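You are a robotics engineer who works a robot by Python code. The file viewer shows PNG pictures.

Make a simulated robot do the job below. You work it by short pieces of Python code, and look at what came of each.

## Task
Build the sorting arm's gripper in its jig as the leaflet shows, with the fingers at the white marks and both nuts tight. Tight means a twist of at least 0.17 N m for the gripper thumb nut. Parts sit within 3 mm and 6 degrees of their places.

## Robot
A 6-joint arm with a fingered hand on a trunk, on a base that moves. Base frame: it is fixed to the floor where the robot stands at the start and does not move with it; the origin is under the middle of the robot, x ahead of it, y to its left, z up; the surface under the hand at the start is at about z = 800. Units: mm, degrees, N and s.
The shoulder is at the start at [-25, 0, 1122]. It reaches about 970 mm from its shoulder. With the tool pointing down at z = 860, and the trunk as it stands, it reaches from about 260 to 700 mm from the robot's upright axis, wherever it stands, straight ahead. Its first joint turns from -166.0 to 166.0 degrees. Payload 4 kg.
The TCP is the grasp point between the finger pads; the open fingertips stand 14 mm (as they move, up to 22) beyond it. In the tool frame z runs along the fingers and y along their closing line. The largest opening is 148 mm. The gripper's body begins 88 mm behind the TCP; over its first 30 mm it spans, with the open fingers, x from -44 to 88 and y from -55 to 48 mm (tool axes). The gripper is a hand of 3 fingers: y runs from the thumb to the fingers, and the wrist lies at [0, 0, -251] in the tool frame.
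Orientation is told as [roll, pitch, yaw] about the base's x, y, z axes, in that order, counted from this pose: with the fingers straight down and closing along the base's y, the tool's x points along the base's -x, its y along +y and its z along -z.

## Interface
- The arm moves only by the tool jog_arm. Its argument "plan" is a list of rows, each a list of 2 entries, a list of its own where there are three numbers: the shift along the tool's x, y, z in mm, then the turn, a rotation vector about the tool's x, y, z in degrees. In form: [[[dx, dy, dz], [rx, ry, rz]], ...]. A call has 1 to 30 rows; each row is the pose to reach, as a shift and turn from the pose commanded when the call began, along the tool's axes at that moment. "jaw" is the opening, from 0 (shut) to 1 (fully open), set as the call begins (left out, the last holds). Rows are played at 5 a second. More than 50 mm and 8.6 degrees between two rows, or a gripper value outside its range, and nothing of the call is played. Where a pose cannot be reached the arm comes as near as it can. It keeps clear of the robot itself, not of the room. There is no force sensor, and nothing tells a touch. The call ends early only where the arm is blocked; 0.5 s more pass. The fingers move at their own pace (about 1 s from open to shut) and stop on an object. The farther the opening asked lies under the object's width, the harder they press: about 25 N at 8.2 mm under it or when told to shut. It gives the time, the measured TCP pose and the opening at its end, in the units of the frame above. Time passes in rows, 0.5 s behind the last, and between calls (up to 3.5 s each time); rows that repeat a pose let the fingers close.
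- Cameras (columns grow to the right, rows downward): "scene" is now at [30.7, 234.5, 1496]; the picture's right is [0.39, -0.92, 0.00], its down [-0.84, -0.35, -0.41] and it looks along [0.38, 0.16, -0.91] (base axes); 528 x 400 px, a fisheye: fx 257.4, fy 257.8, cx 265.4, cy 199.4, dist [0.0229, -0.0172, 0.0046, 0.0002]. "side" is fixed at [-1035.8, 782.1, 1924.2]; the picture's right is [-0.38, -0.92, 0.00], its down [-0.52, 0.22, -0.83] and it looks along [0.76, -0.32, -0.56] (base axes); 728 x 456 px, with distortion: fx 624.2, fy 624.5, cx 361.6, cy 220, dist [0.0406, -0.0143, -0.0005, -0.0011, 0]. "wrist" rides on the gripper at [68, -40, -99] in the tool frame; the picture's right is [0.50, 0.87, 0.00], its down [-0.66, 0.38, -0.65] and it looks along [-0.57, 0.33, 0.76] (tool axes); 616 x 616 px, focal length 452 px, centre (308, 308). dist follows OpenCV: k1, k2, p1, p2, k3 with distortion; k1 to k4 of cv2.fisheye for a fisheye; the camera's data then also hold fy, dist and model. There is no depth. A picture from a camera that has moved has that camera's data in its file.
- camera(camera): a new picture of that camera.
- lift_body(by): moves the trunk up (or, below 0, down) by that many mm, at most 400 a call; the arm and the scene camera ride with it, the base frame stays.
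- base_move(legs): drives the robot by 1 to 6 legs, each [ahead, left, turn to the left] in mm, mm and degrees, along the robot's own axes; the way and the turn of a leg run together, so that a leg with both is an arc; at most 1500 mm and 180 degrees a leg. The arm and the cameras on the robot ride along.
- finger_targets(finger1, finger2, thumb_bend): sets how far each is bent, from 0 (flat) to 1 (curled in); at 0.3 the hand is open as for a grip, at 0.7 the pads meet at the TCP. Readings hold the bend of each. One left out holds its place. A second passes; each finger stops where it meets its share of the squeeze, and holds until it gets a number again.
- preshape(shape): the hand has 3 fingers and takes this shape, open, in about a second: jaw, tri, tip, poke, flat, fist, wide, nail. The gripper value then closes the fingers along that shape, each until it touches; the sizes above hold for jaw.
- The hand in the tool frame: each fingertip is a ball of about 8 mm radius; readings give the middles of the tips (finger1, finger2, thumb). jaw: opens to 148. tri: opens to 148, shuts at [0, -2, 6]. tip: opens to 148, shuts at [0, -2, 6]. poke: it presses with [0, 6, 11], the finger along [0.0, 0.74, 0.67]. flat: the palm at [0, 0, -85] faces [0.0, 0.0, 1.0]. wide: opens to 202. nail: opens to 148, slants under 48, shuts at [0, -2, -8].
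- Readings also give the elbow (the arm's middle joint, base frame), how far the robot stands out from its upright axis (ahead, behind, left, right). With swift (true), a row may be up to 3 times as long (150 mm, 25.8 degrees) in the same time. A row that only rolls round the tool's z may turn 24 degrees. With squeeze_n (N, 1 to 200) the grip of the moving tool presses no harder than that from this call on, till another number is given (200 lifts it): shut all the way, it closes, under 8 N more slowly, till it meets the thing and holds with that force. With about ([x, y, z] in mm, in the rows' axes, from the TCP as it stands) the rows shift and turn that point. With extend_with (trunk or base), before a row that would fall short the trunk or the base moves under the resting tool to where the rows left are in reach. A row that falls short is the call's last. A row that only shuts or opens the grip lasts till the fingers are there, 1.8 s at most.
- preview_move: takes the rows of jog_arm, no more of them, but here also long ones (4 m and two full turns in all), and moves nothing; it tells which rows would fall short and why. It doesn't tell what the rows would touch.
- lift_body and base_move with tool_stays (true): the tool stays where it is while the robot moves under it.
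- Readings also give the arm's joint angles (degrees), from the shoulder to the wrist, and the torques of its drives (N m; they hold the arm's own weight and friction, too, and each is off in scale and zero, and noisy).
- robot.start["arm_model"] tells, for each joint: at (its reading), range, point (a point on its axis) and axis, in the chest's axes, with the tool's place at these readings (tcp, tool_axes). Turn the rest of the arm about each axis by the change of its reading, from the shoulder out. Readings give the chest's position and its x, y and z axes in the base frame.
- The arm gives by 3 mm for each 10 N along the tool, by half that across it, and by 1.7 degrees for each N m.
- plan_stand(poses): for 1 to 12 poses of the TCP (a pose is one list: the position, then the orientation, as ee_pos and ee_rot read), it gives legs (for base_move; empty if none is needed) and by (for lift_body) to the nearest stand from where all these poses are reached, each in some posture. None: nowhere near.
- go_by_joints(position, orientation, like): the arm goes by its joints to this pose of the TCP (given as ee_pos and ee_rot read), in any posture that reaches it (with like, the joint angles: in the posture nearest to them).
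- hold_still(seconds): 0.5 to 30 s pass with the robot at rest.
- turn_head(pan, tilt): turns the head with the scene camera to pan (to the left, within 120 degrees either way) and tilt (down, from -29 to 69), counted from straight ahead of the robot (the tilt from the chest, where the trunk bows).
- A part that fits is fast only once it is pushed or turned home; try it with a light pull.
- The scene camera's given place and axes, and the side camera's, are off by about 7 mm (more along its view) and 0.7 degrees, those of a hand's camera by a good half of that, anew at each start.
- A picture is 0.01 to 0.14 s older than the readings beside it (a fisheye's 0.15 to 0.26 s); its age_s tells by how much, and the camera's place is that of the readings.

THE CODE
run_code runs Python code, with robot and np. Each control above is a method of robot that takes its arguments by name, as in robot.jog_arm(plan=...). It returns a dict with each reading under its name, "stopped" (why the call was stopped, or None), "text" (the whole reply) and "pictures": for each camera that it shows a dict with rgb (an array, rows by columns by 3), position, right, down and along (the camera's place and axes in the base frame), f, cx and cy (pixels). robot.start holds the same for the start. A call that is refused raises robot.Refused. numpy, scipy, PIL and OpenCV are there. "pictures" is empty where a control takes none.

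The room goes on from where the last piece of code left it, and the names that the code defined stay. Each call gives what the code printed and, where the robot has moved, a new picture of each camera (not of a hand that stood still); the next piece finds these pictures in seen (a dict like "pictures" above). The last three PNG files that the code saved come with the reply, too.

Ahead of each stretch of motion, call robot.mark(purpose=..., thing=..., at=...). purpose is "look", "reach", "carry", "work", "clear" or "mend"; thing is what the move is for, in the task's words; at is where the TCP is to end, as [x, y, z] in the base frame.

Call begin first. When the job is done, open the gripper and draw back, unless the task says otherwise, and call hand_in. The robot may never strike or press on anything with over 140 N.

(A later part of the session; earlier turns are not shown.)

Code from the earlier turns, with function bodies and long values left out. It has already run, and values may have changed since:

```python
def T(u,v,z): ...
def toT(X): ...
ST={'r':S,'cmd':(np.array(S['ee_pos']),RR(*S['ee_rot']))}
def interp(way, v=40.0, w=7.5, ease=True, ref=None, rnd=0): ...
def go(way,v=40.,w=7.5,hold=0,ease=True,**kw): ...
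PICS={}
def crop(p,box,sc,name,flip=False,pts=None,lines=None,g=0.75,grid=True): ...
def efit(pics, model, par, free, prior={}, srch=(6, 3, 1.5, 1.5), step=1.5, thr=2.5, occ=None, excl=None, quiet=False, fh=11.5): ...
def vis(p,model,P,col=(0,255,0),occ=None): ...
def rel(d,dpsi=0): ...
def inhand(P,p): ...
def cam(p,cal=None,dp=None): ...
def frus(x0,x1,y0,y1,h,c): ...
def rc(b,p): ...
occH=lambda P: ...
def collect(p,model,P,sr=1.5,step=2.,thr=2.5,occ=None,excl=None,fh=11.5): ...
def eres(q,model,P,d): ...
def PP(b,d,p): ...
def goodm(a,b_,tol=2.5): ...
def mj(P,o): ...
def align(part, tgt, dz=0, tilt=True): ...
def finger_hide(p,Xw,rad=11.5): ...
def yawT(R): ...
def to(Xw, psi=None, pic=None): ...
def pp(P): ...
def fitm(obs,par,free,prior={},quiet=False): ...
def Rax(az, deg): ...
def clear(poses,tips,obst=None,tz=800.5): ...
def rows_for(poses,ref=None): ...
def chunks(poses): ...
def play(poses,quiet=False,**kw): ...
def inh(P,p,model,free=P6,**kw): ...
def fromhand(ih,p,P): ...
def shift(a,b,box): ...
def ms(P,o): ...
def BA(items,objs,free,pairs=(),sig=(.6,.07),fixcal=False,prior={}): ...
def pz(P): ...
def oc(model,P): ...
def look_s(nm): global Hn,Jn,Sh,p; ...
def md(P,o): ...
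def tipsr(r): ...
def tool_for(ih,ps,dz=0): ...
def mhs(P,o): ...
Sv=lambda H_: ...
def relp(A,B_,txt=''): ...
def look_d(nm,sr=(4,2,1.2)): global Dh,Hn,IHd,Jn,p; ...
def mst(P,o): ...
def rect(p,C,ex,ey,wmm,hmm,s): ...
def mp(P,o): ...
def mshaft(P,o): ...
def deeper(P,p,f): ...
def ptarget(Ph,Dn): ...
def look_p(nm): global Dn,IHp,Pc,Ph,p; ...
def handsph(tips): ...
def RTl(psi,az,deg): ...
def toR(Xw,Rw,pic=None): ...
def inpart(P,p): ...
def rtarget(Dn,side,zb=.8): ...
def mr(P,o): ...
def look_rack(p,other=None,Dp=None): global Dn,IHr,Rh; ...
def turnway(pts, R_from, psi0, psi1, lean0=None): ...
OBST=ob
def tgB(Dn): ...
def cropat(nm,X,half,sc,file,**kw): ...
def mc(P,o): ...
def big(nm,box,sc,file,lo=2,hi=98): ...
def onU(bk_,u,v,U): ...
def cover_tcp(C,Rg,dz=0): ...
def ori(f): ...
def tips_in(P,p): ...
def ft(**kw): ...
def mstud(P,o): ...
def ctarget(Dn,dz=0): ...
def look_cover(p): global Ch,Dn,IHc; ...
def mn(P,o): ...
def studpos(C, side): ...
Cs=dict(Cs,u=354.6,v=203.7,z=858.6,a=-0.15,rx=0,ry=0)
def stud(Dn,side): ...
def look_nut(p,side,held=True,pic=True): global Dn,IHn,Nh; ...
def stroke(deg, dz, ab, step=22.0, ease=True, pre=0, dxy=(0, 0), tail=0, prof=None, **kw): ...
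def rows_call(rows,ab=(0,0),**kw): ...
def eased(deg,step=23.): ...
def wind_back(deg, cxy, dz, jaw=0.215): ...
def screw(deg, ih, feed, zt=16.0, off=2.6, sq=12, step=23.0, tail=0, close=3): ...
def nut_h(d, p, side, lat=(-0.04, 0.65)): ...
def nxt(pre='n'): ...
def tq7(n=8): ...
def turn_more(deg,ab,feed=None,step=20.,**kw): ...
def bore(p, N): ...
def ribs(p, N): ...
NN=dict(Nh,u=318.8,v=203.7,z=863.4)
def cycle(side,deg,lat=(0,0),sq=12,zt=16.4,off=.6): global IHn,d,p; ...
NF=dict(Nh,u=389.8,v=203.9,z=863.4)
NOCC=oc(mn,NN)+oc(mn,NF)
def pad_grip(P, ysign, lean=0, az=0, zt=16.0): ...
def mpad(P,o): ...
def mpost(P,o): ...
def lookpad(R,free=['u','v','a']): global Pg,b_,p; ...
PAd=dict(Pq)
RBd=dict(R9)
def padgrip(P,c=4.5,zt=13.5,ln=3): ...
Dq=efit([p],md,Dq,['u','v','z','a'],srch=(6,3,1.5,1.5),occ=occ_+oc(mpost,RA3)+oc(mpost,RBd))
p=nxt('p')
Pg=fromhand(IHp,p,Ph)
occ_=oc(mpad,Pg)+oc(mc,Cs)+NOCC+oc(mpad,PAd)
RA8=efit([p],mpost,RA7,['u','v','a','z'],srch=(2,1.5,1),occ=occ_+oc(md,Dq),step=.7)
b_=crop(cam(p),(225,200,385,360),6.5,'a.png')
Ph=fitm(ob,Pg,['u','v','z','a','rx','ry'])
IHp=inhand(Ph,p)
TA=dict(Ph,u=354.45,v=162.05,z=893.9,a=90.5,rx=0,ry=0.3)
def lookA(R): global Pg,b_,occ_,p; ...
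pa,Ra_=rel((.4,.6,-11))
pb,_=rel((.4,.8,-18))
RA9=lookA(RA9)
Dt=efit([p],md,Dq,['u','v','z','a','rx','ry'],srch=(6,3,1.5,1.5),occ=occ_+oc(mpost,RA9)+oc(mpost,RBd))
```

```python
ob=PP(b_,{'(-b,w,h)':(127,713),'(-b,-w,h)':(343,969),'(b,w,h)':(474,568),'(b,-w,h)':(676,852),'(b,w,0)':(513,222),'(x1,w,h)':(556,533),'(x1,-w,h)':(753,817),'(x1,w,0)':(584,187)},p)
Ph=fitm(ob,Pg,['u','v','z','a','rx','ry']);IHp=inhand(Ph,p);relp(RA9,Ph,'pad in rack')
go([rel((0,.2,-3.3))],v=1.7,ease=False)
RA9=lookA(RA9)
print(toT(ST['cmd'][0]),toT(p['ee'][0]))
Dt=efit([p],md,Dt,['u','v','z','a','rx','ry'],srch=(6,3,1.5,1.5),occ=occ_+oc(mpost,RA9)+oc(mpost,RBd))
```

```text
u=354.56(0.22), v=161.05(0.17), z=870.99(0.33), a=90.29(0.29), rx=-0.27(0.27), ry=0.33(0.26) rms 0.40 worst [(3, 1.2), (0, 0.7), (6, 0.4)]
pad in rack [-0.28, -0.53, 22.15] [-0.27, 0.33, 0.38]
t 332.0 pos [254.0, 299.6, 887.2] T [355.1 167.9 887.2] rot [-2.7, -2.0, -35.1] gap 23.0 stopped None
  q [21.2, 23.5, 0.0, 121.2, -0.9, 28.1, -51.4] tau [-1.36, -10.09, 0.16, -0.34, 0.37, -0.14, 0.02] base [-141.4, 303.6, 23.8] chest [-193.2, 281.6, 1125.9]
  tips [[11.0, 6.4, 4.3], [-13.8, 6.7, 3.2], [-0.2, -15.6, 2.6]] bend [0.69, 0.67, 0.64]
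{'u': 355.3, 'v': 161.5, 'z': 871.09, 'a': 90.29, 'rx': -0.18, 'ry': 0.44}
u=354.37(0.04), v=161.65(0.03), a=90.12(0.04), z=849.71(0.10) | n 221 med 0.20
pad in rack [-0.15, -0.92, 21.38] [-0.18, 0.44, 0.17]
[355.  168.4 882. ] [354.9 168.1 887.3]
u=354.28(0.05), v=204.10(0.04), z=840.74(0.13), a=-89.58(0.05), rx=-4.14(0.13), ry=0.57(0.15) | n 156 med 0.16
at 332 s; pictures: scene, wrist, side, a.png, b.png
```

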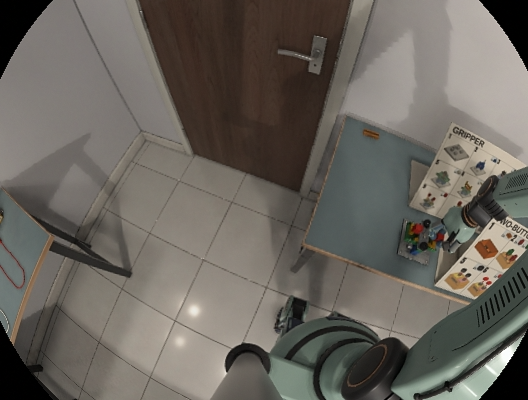

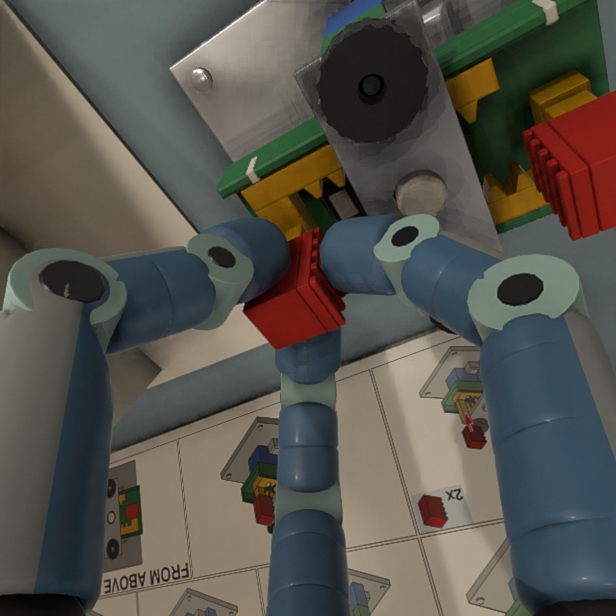

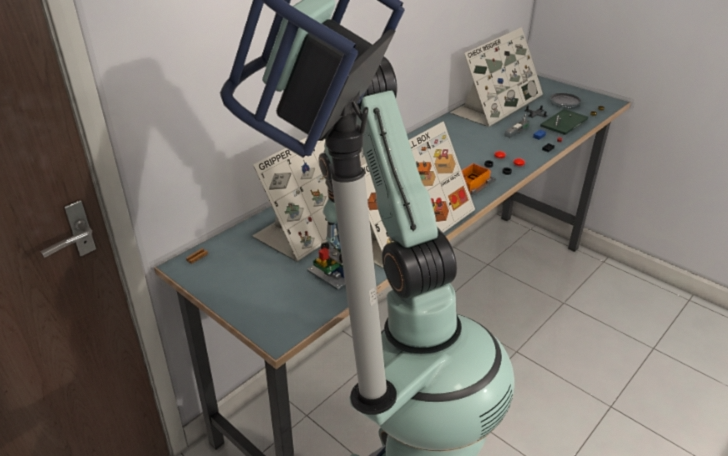

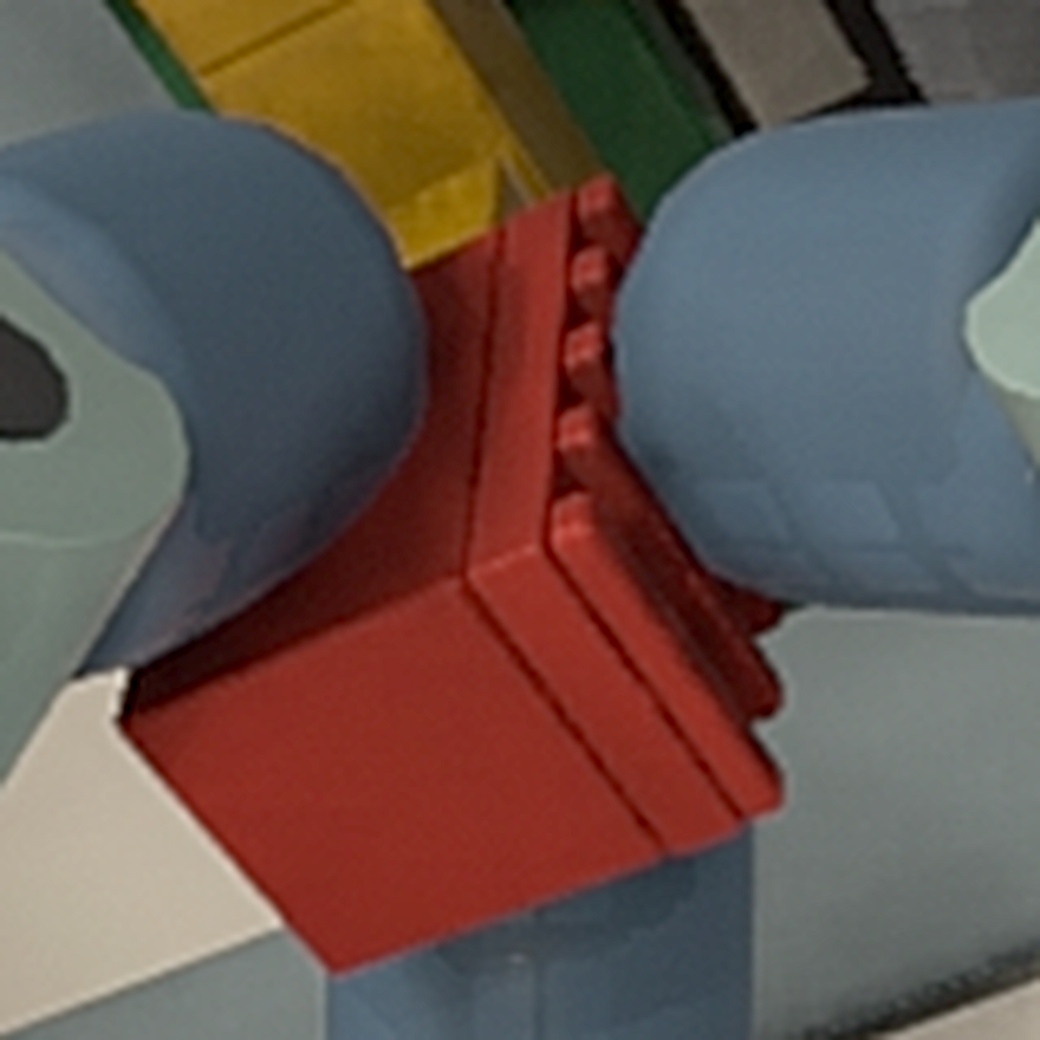

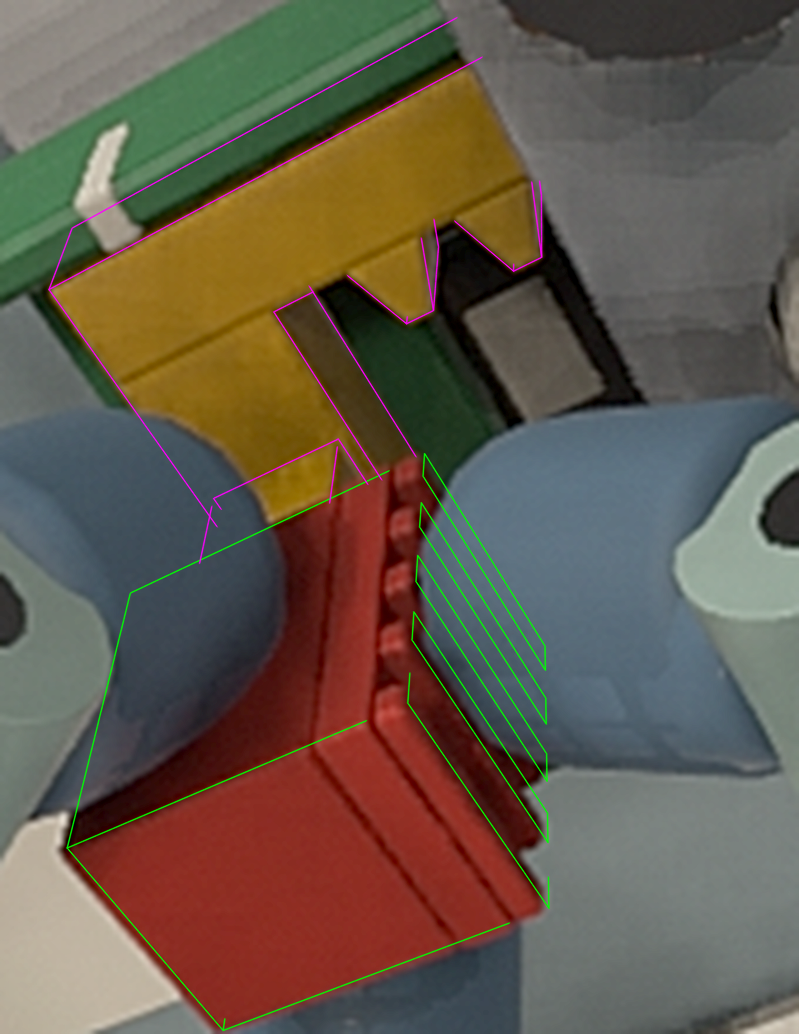

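```python
robot.mark(purpose='clear',thing='gripper pad',at=[float(x) for x in T(350,185,945)])
a1=rel((0,0,5.5))
play([a1])
play([a1,a1],jaw=.21)
pa,Ra_=rel((0,0,28));pb,_=rel((-4,14,55))
go([(pa,Ra_,12),(pb,Ra_,20)])
p=nxt('p')
PBd=dict(Ph,u=354.4,v=161.6,z=871.5,a=90.2,rx=0,ry=0)
occ_=oc(mpad,PBd)+oc(mc,Cs)+NOCC+oc(mpad,PAd)
Dq=efit([p],md,dict(Dq,z=841.3,v=203.8,a=-89.6),['u','v','z','a'],srch=(6,3,1.5,1.5),occ=occ_+oc(mpost,RA9)+oc(mpost,RBd))
RAd=efit([p],mpost,dict(RA9,z=Dq['z']+7.95),['u','v','a'],srch=(4,2,1.5,1),occ=occ_+oc(md,Dq),step=.7)
RBd=efit([p],mpost,dict(RBd,z=Dq['z']+7.95),['u','v','a'],srch=(4,2,1.5,1),occ=occ_+oc(md,Dq),step=.7)
PBd=efit([p],mpad,PBd,['u','v','z','a'],srch=(4,2,1.5,1),step=.7)
PAd=efit([p],mpad,PAd,['u','v','z','a'],srch=(4,2,1.5,1),step=.7)
relp(Dq,RAd,'A in deck');relp(Dq,RBd,'B in deck');relp(RAd,PBd,'pad on A');relp(RBd,PAd,'pad on B')
cropat(list(PICS)[-1],T(354,203,865),190,2.8,'b.png',lines=vis(p,mpad,PBd)+vis(p,mpad,PAd)+vis(p,mpost,RAd,(255,0,255),occ=occ_)+vis(p,mpost,RBd,(255,0,255),occ=occ_)+vis(p,md,Dq,(0,255,255),occ=occ_))
cropat(list(PICS)[-1],T(354,203,865),190,2.8,'a.png')
```

```text
t 332.7 pos [254.0, 298.8, 888.1] T [354.7 167.2 888.1] rot [-2.5, -1.9, -35.1] gap 21.8 stopped None
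  q [21.3, 23.3, 0.0, 121.3, -0.7, 28.3, -51.7] tau [0.42, -13.35, 0.13, -2.05, 0.19, 0.14, -0.04] base [-141.4, 303.6, 23.8] chest [-192.5, 281.6, 1126.0]
  tips [[11.0, 6.4, 4.3], [-13.8, 7.6, 3.4], [0.6, -15.0, 4.4]] bend [0.69, 0.67, 0.64]
t 334.2 pos [253.8, 299.0, 886.3] T [354.6 167.4 886.3] rot [-2.5, -1.7, -35.1] gap 30.6 stopped None
  q [21.3, 23.5, 0.0, 121.3, -0.5, 28.1, -51.9] tau [0.43, -15.59, 0.26, -2.29, 0.05, 0.2, 0.04] base [-141.4, 303.6, 23.8] chest [-192.2, 281.6, 1126.0]
  tips [[20.2, 10.9, 6.3], [-19.6, 11.8, 5.7], [0.4, -22.9, 5.1]] bend [0.62, 0.62, 0.62]
t 335.5 pos [243.4, 311.1, 942.5] T [350.2 182.8 942.5] rot [-2.5, -1.7, -35.0] gap 30.1 stopped None
  q [20.0, 15.2, 0.0, 122.2, -0.7, 35.5, -50.4] tau [0.26, -13.57, 0.29, -3.17, 0.12, 0.27, -0.03] base [-141.4, 303.6, 23.8] chest [-192.2, 281.6, 1126.0]
  tips [[20.2, 10.9, 6.3], [-19.6, 11.8, 5.7], [0.0, -24.4, 5.9]] bend [0.62, 0.62, 0.62]
u=354.92(0.04), v=204.33(0.03), z=840.91(0.13), a=-89.65(0.04) | n 241 med 0.25
u=354.83(0.04), v=161.62(0.04), a=90.20(0.05) | n 238 med 0.33
u=354.70(0.04), v=245.67(0.03), a=-89.51(0.06) | n 248 med 0.24
u=355.23(0.14), v=161.31(0.11), z=870.80(0.31), a=90.25(0.18) | n 293 med 0.16
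u=352.51(0.10), v=244.93(0.03), z=875.94(0.23), a=-88.38(0.18) | n 343 med 0.33
A in deck [42.7, -0.35, 7.95] [0.0, 0.0, 179.85]
B in deck [-41.34, 0.03, 7.95] [0.05, 0.08, 0.13]
pad on A [-0.31, -0.4, 21.94] [0.0, 0.0, 0.05]
pad on B [0.68, -2.17, 27.09] [-0.05, -0.08, 1.14]
at 336 s; pictures: scene, wrist, side, b.png, a.png
```

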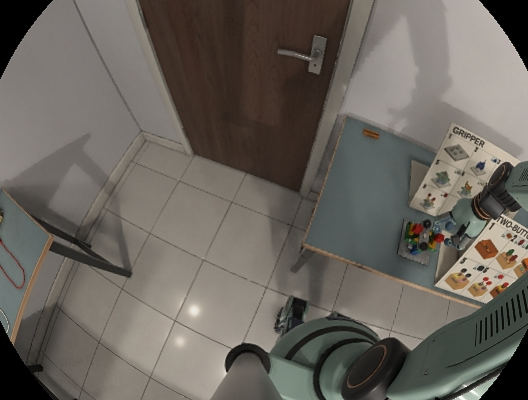

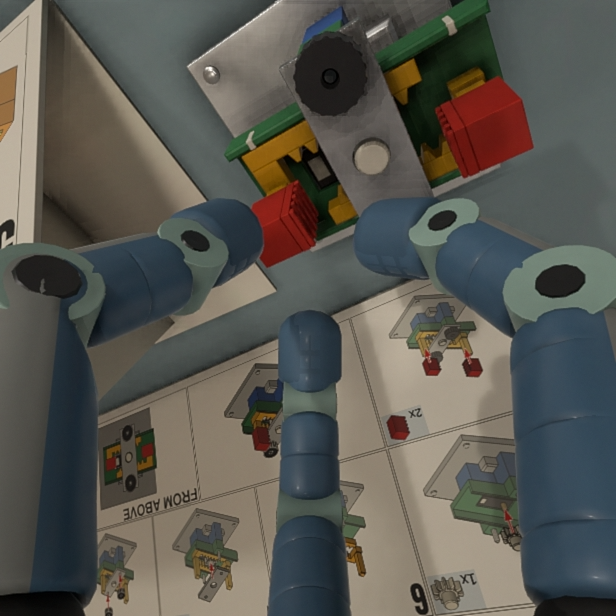

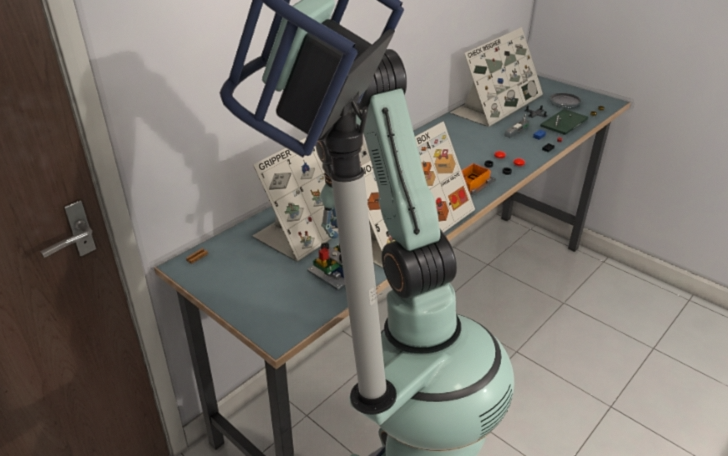

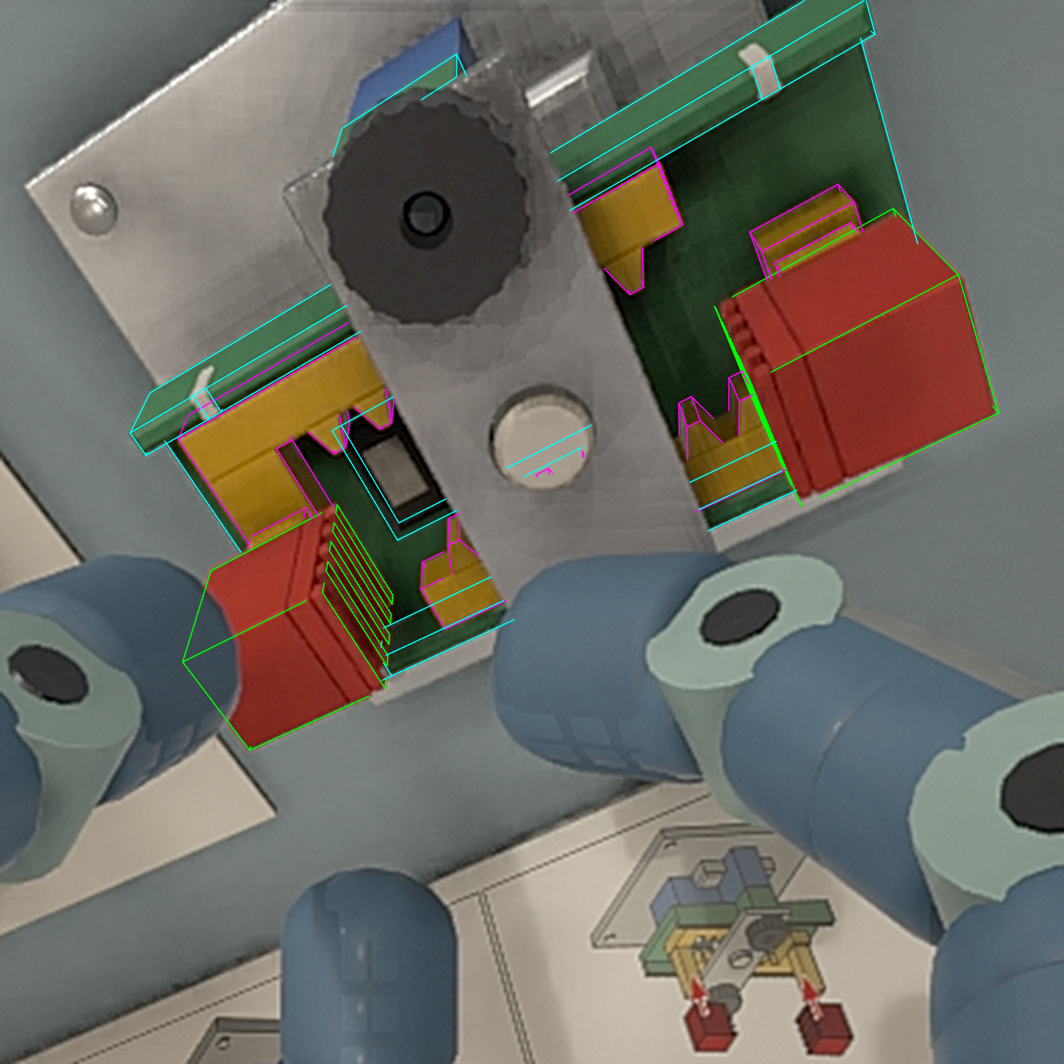

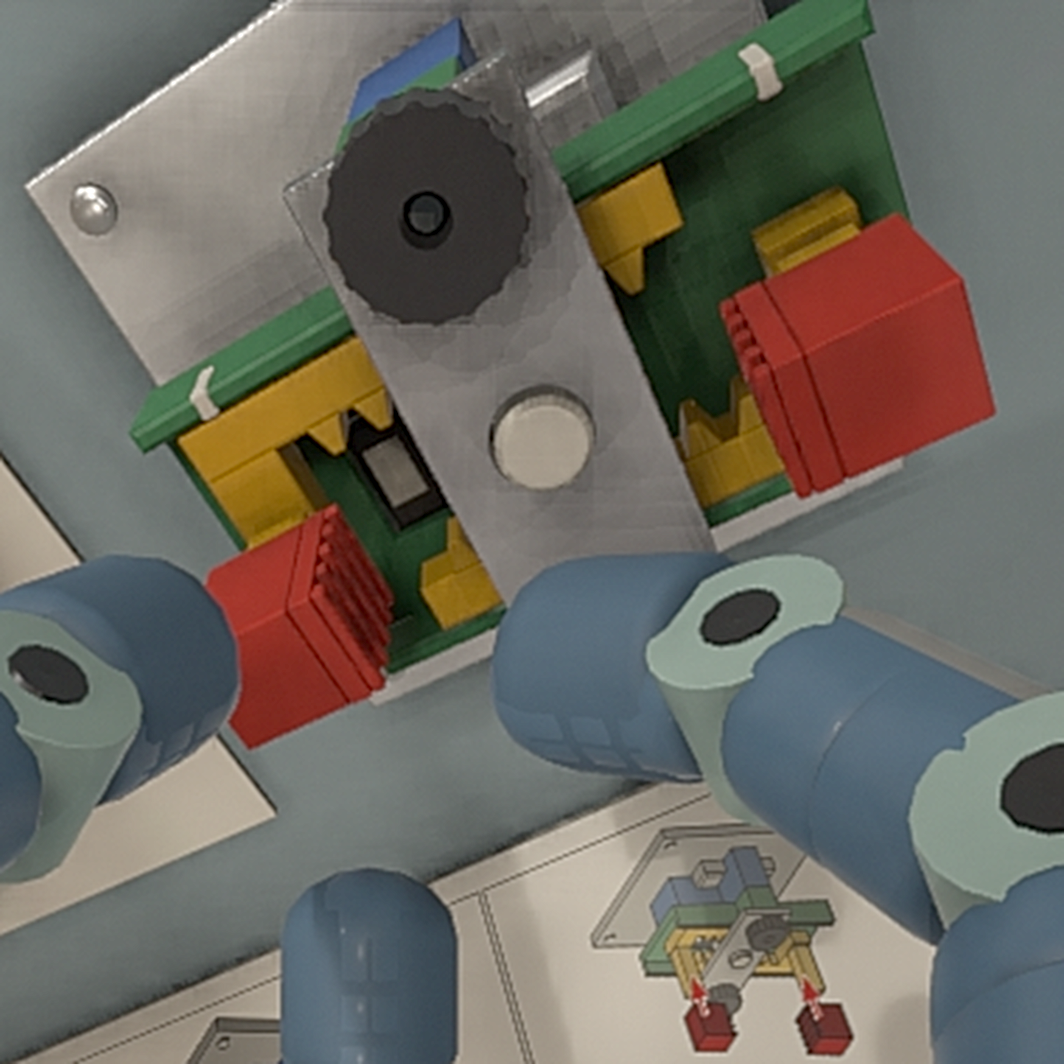

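```python
PAx=dict(PAd,u=RBd['u'],v=RBd['v'],a=RBd['a'],z=RBd['z']+22.2,x1=12.05,x2=13.55)
b2=crop(cam(p),(420,55,550,185),8,'a.png')
crop(cam(p),(420,55,550,185),8,'b.png',lines=vis(p,mpad,PAx)+vis(p,mpost,RBd,(255,0,255),occ=oc(mpad,PAx)))
```

```text
at 336 s; pictures: a.png, b.png
```

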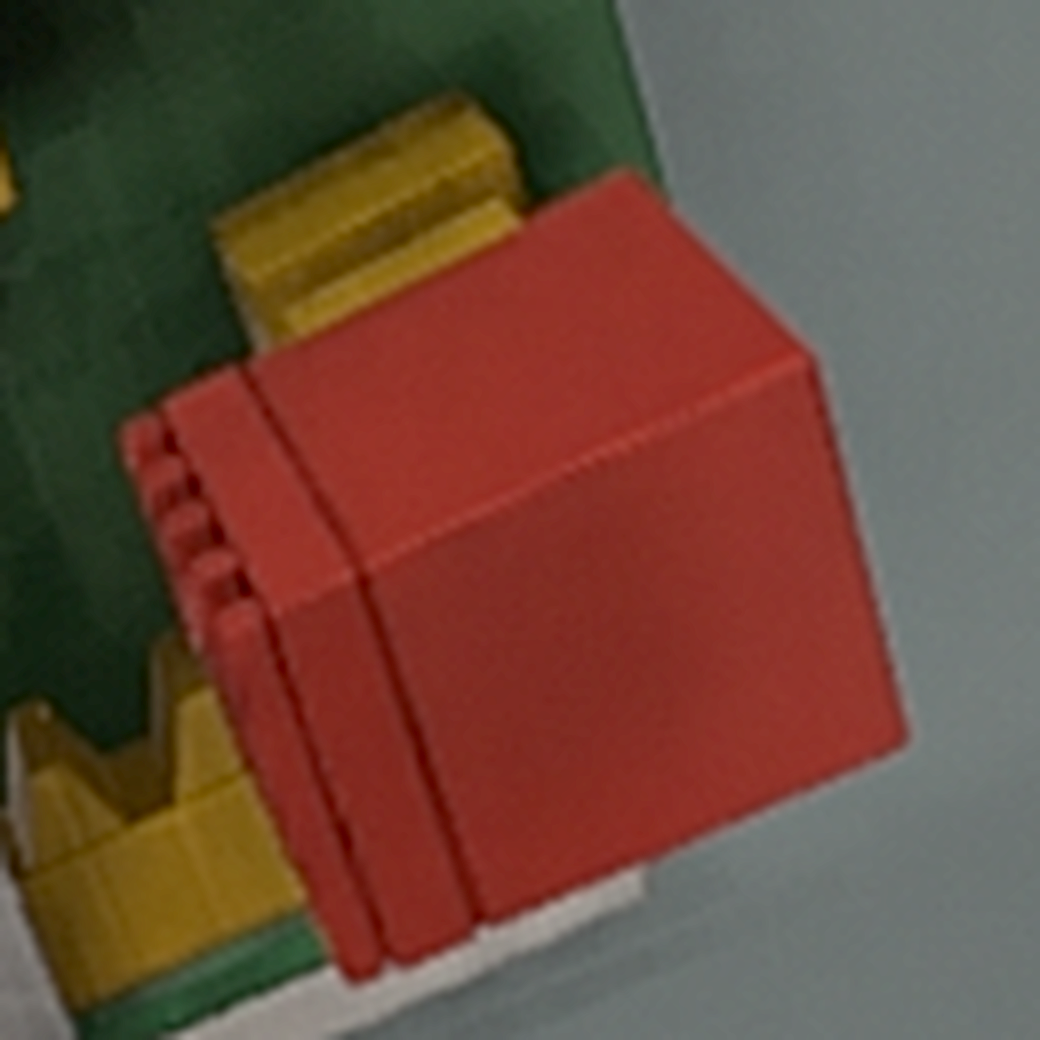

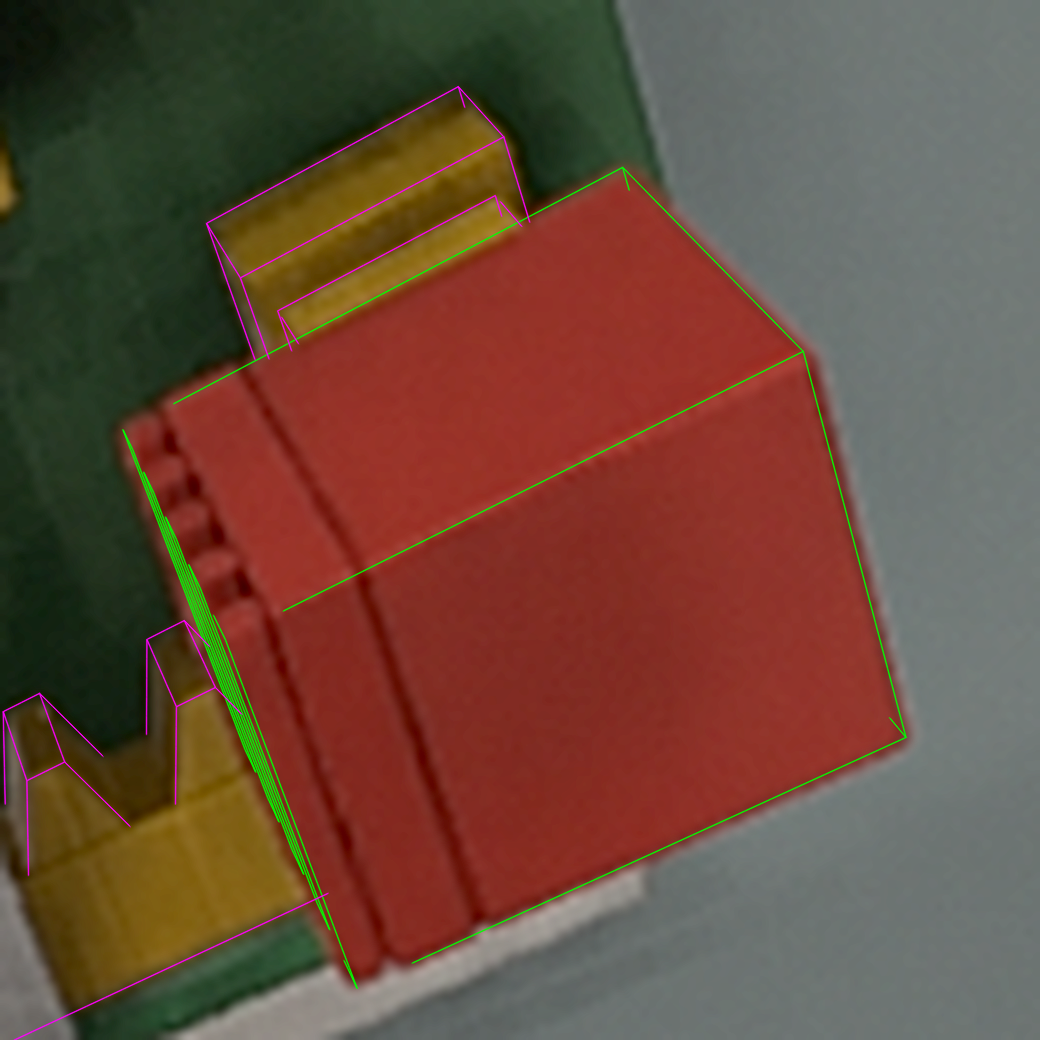

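```python
OBST['postA']=(354.5,163,13,898)
pc,Rc=ST['cmd'];psi0=yawT(Rc)
way=turnway([(345,205,975,.4),(325,235,1030,1)],Rc,psi0,psi0)
ps=interp(way,25,7.5);print(len(ps))
clear(ps,tipsr(82));clear(ps,tipsr(40))
print(robot.preview_move(plan=rows_for(ps))['text'])
```

```text
6
{'postB': (35.4, 0), 'leafC': (44.8, 0)}
{'postA': (40.3, 0), 'postB': (35.6, 0), 'leafC': (44.8, 0)}
every row is in reach
fingertips at the last pose, as now bent (base frame): [[189.0, 369.0, 1024.0], [222.0, 346.0, 1024.0], [185.0, 329.0, 1024.0]]
at 336 s; pictures: scene, wrist, side
```

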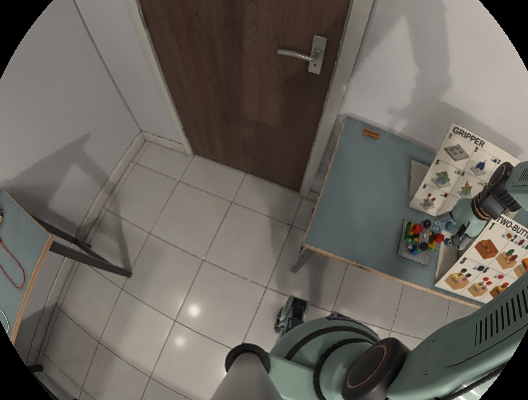

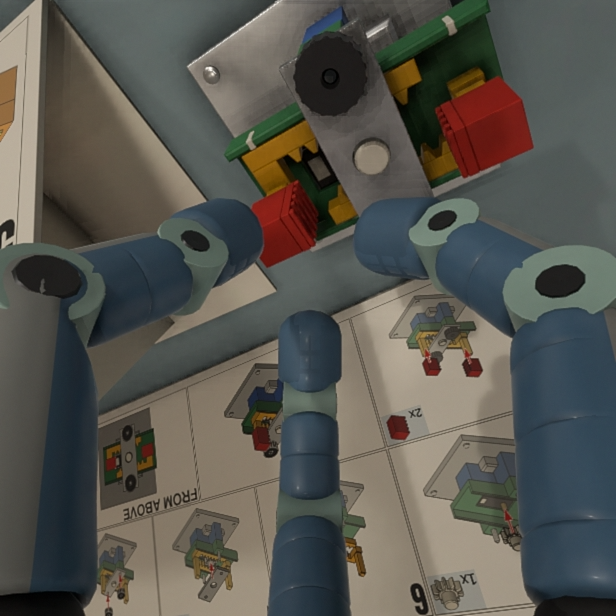

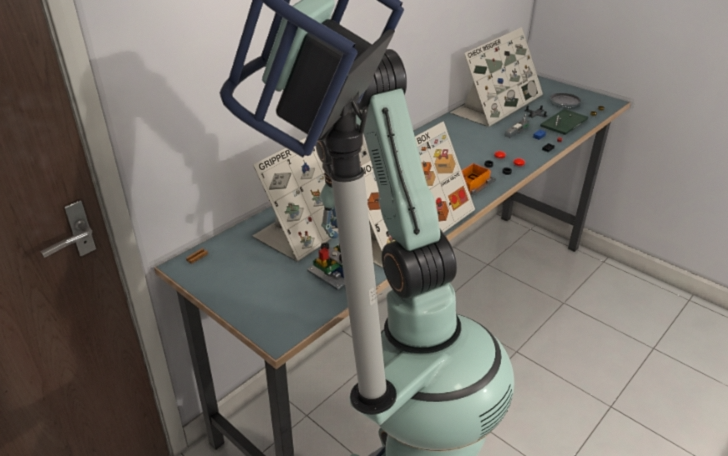

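```python
robot.mark(purpose='clear',thing='gripper',at=[float(x) for x in T(325,235,1030)])
play(ps,jaw=1,squeeze_n=200)
p=nxt('p');nm=list(PICS)[-1]
occ_=oc(mpad,PBd)+oc(mc,Cs)+NOCC+oc(mpad,PAx)
Df=efit([p],md,Dq,['u','v','z','a','rx','ry'],srch=(4,2,1.5,1),occ=occ_+oc(mpost,RAd)+oc(mpost,RBd))
cropat(nm,T(354,203,855),115,4.5,'a.png')
cropat(nm,T(354,203,855),115,4.5,'b.png',lines=vis(p,mpad,PBd)+vis(p,mpad,PAx)+vis(p,mn,NN,(255,255,0))+vis(p,mn,NF,(255,255,0))+vis(p,md,Df,(0,255,255),occ=occ_))
crop(cam(p),(100,270,520,616),2.5,'c.png',flip=True)
```

```text
t 337.2 pos [200.5, 347.4, 1030.1] T [ 326.1  233.5 1030.1] rot [0.1, 0.0, -35.1] gap 146.9 stopped None
  q [16.4, 0.6, 0.0, 124.7, 3.3, 47.2, -49.6] tau [-0.59, -10.66, 0.29, -3.91, 0.1, 0.27, 0.03] base [-141.4, 303.6, 23.8] chest [-192.1, 281.6, 1126.0]
  tips [[70.6, 40.9, 5.4], [-70.8, 41.1, 5.9], [-0.5, -82.4, 6.7]] bend [0.3, 0.3, 0.31]
u=354.60(0.09), v=203.38(0.06), z=840.36(0.22), a=-89.72(0.07), rx=0.25(0.20), ry=-0.31(0.20) | n 391 med 0.18
at 337 s; pictures: scene, wrist, side, a.png, b.png, c.png
```

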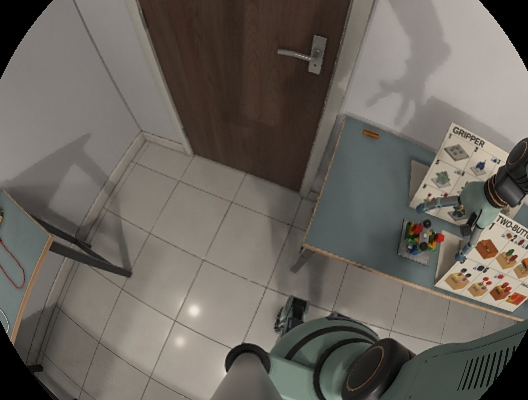

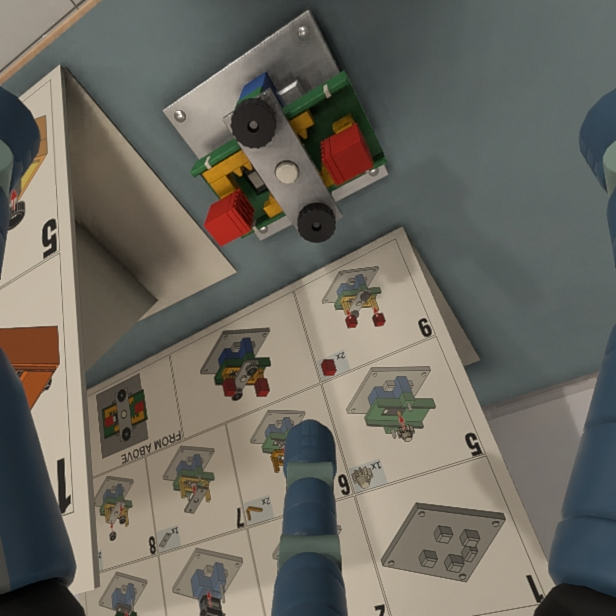

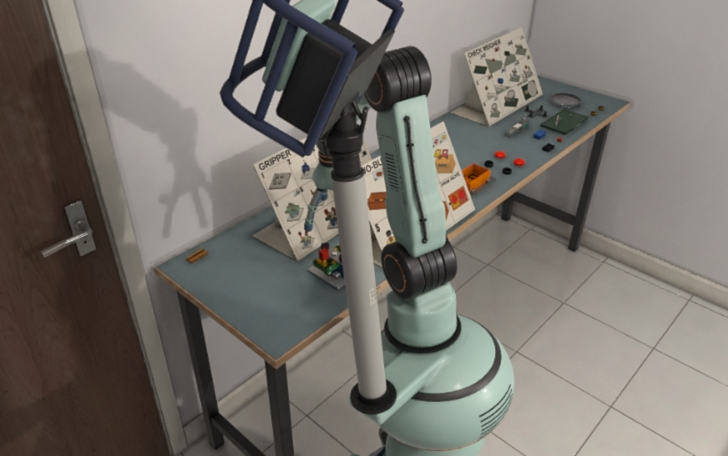

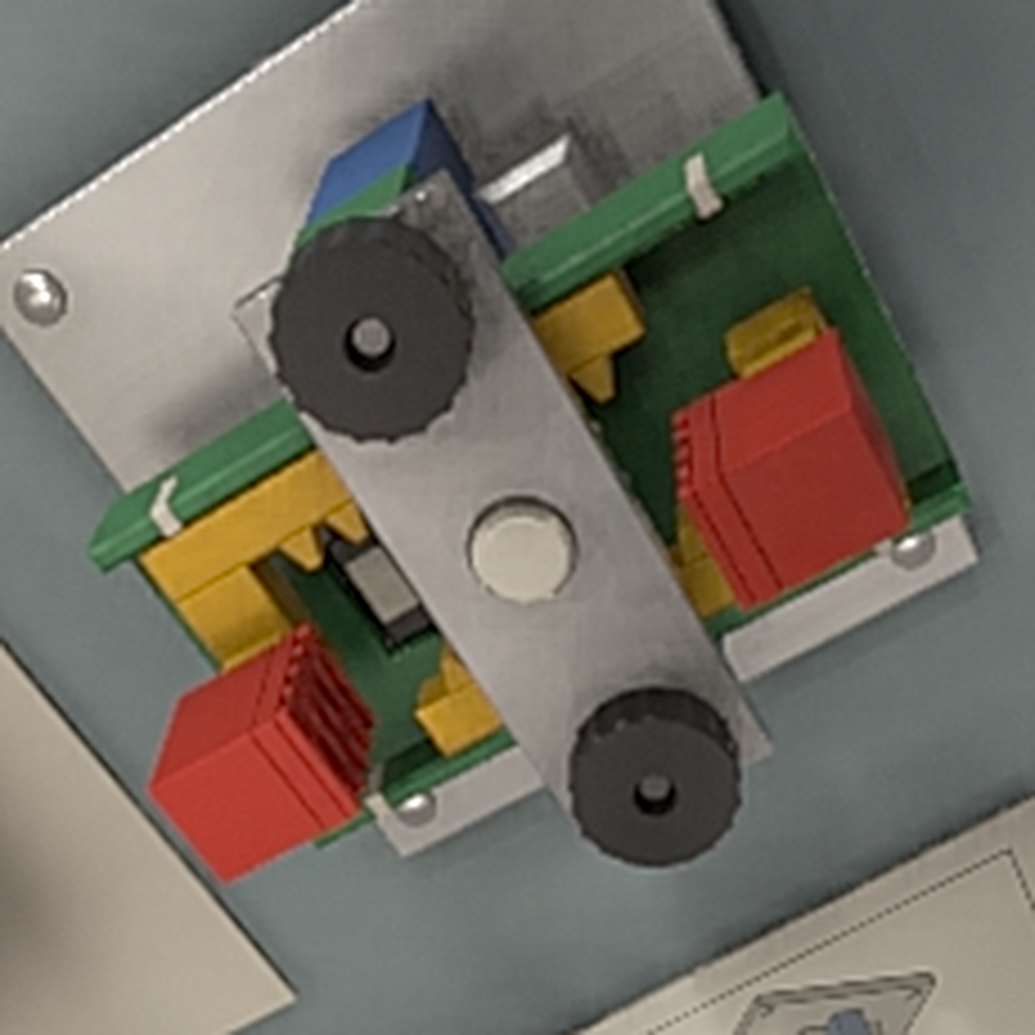

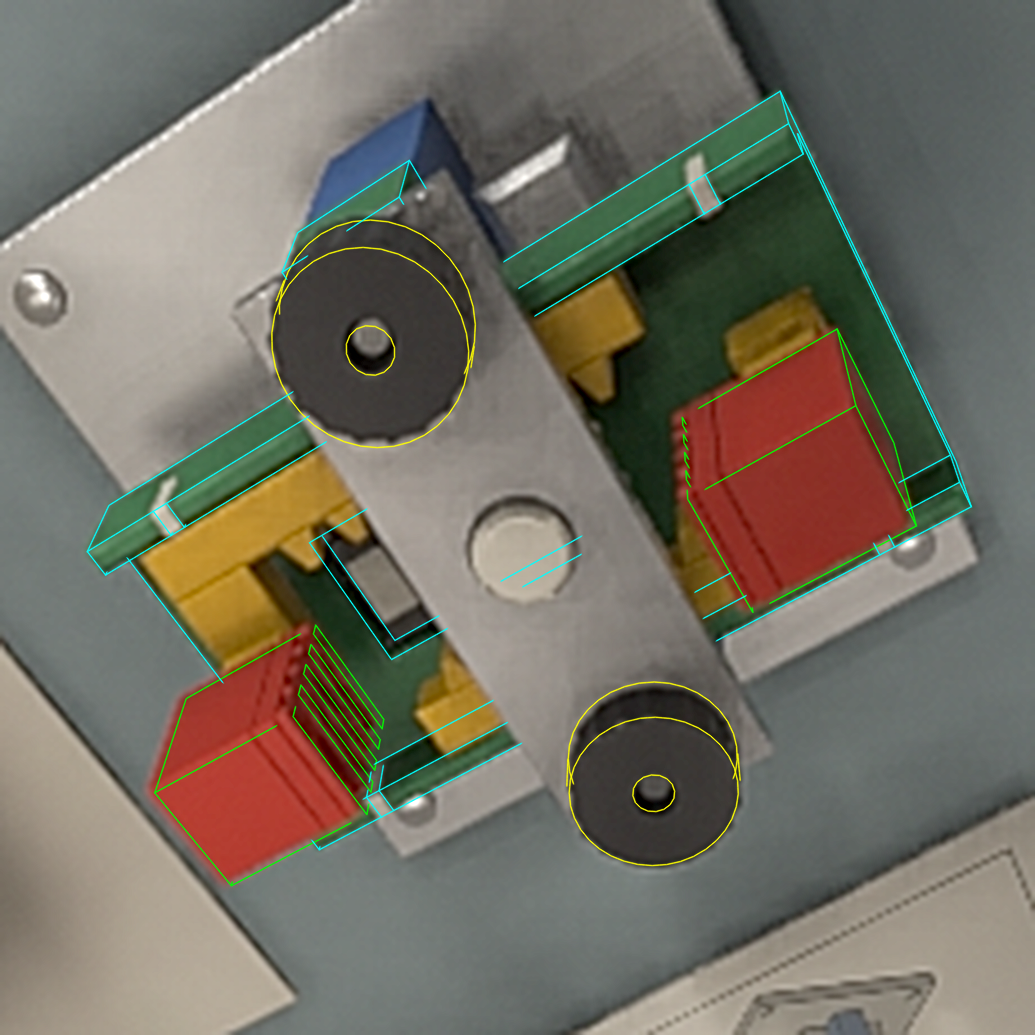

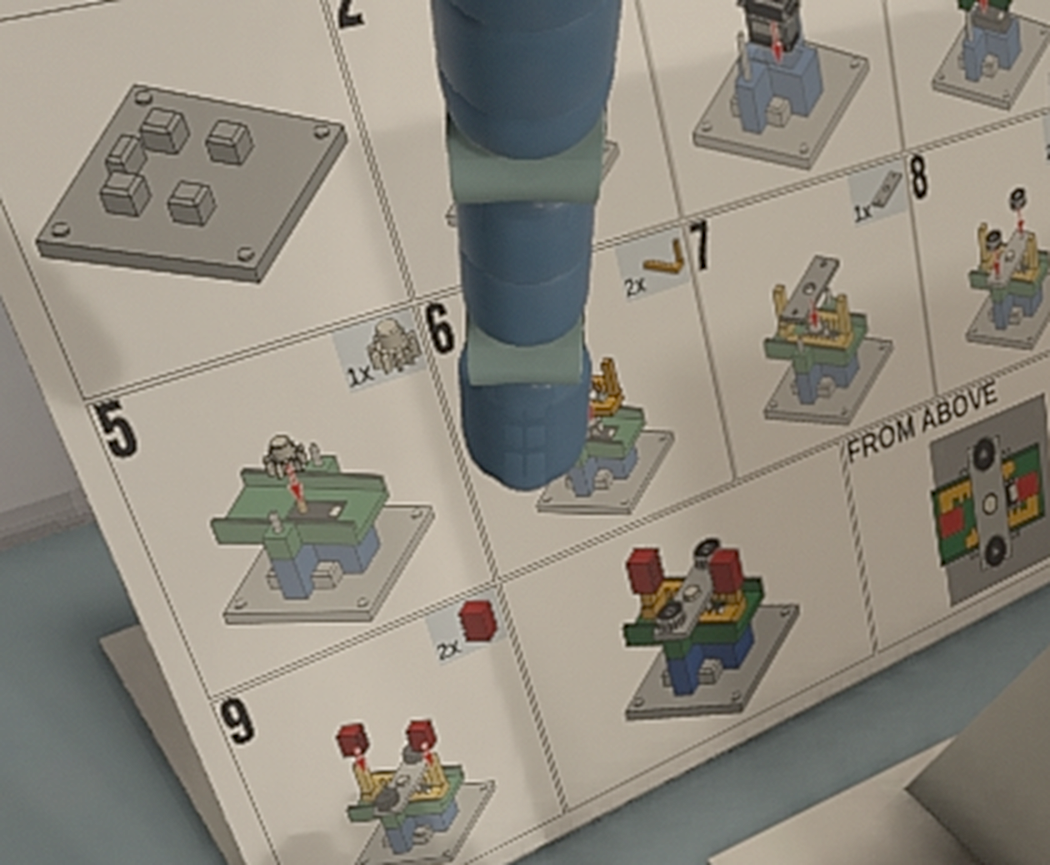

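```python
names=list(PICS)[-9:];print(names)
p2=PICS['p31'] if 'p31' in PICS else None
best=None
for n_ in names:
    print(n_,np.round(toT(PICS[n_]['ee'][0]),0))
```

```text
['p34', 'p35', 'p36', 'p37', 'p38', 'p39', 'p40', 'p41', 'p42']
p34 [284. 302. 820.]
p35 [354. 170. 924.]
p36 [352. 168. 915.]
p37 [353. 168. 915.]
p38 [353. 168. 902.]
p39 [354. 168. 887.]
p40 [355. 168. 887.]
p41 [350. 183. 943.]
p42 [ 327.  234. 1030.]
at 337 s; pictures: none, as the robot has not moved
```

```python
crop(cam(PICS['p35']),(105,410,200,535),8,'a.png',flip=True)
crop(cam(PICS['p42']),(85,365,165,465),10,'b.png',flip=True)
```

```text
at 337 s; pictures: a.png, b.png
```

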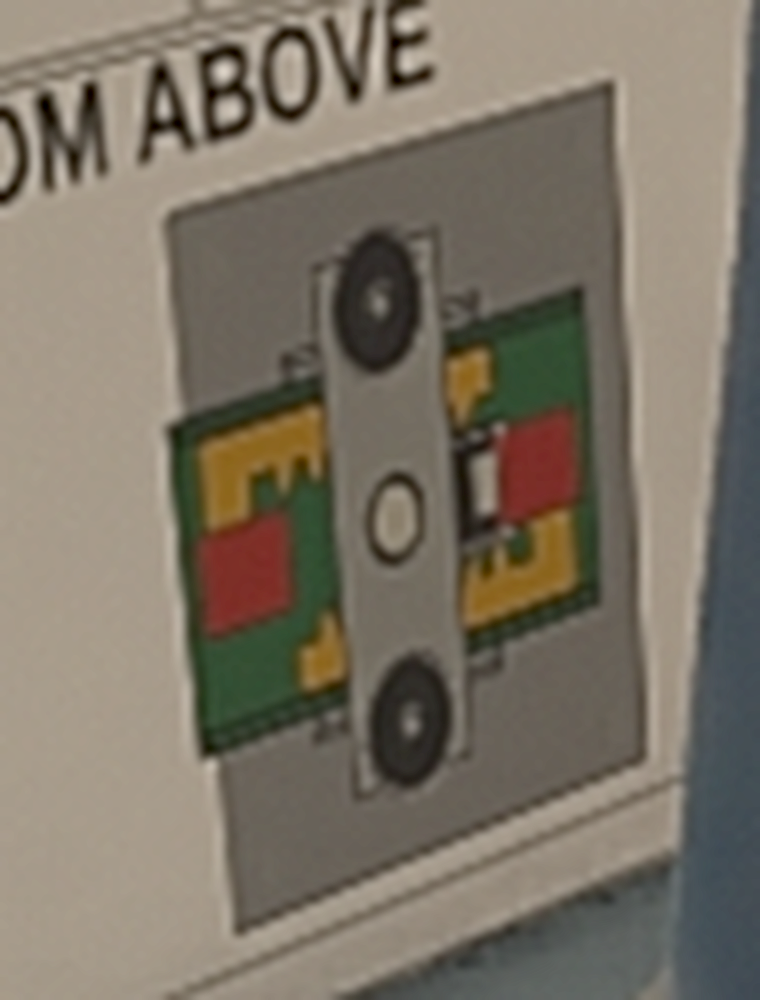

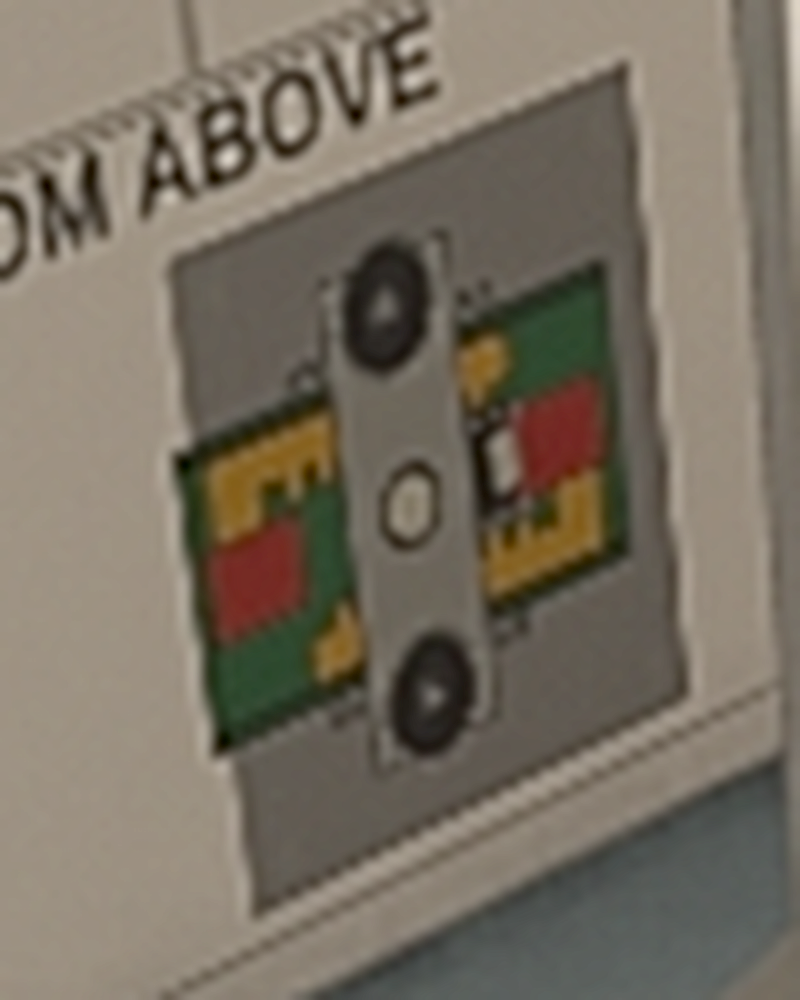

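Request:
hand_in()

```text
Handed in.
```

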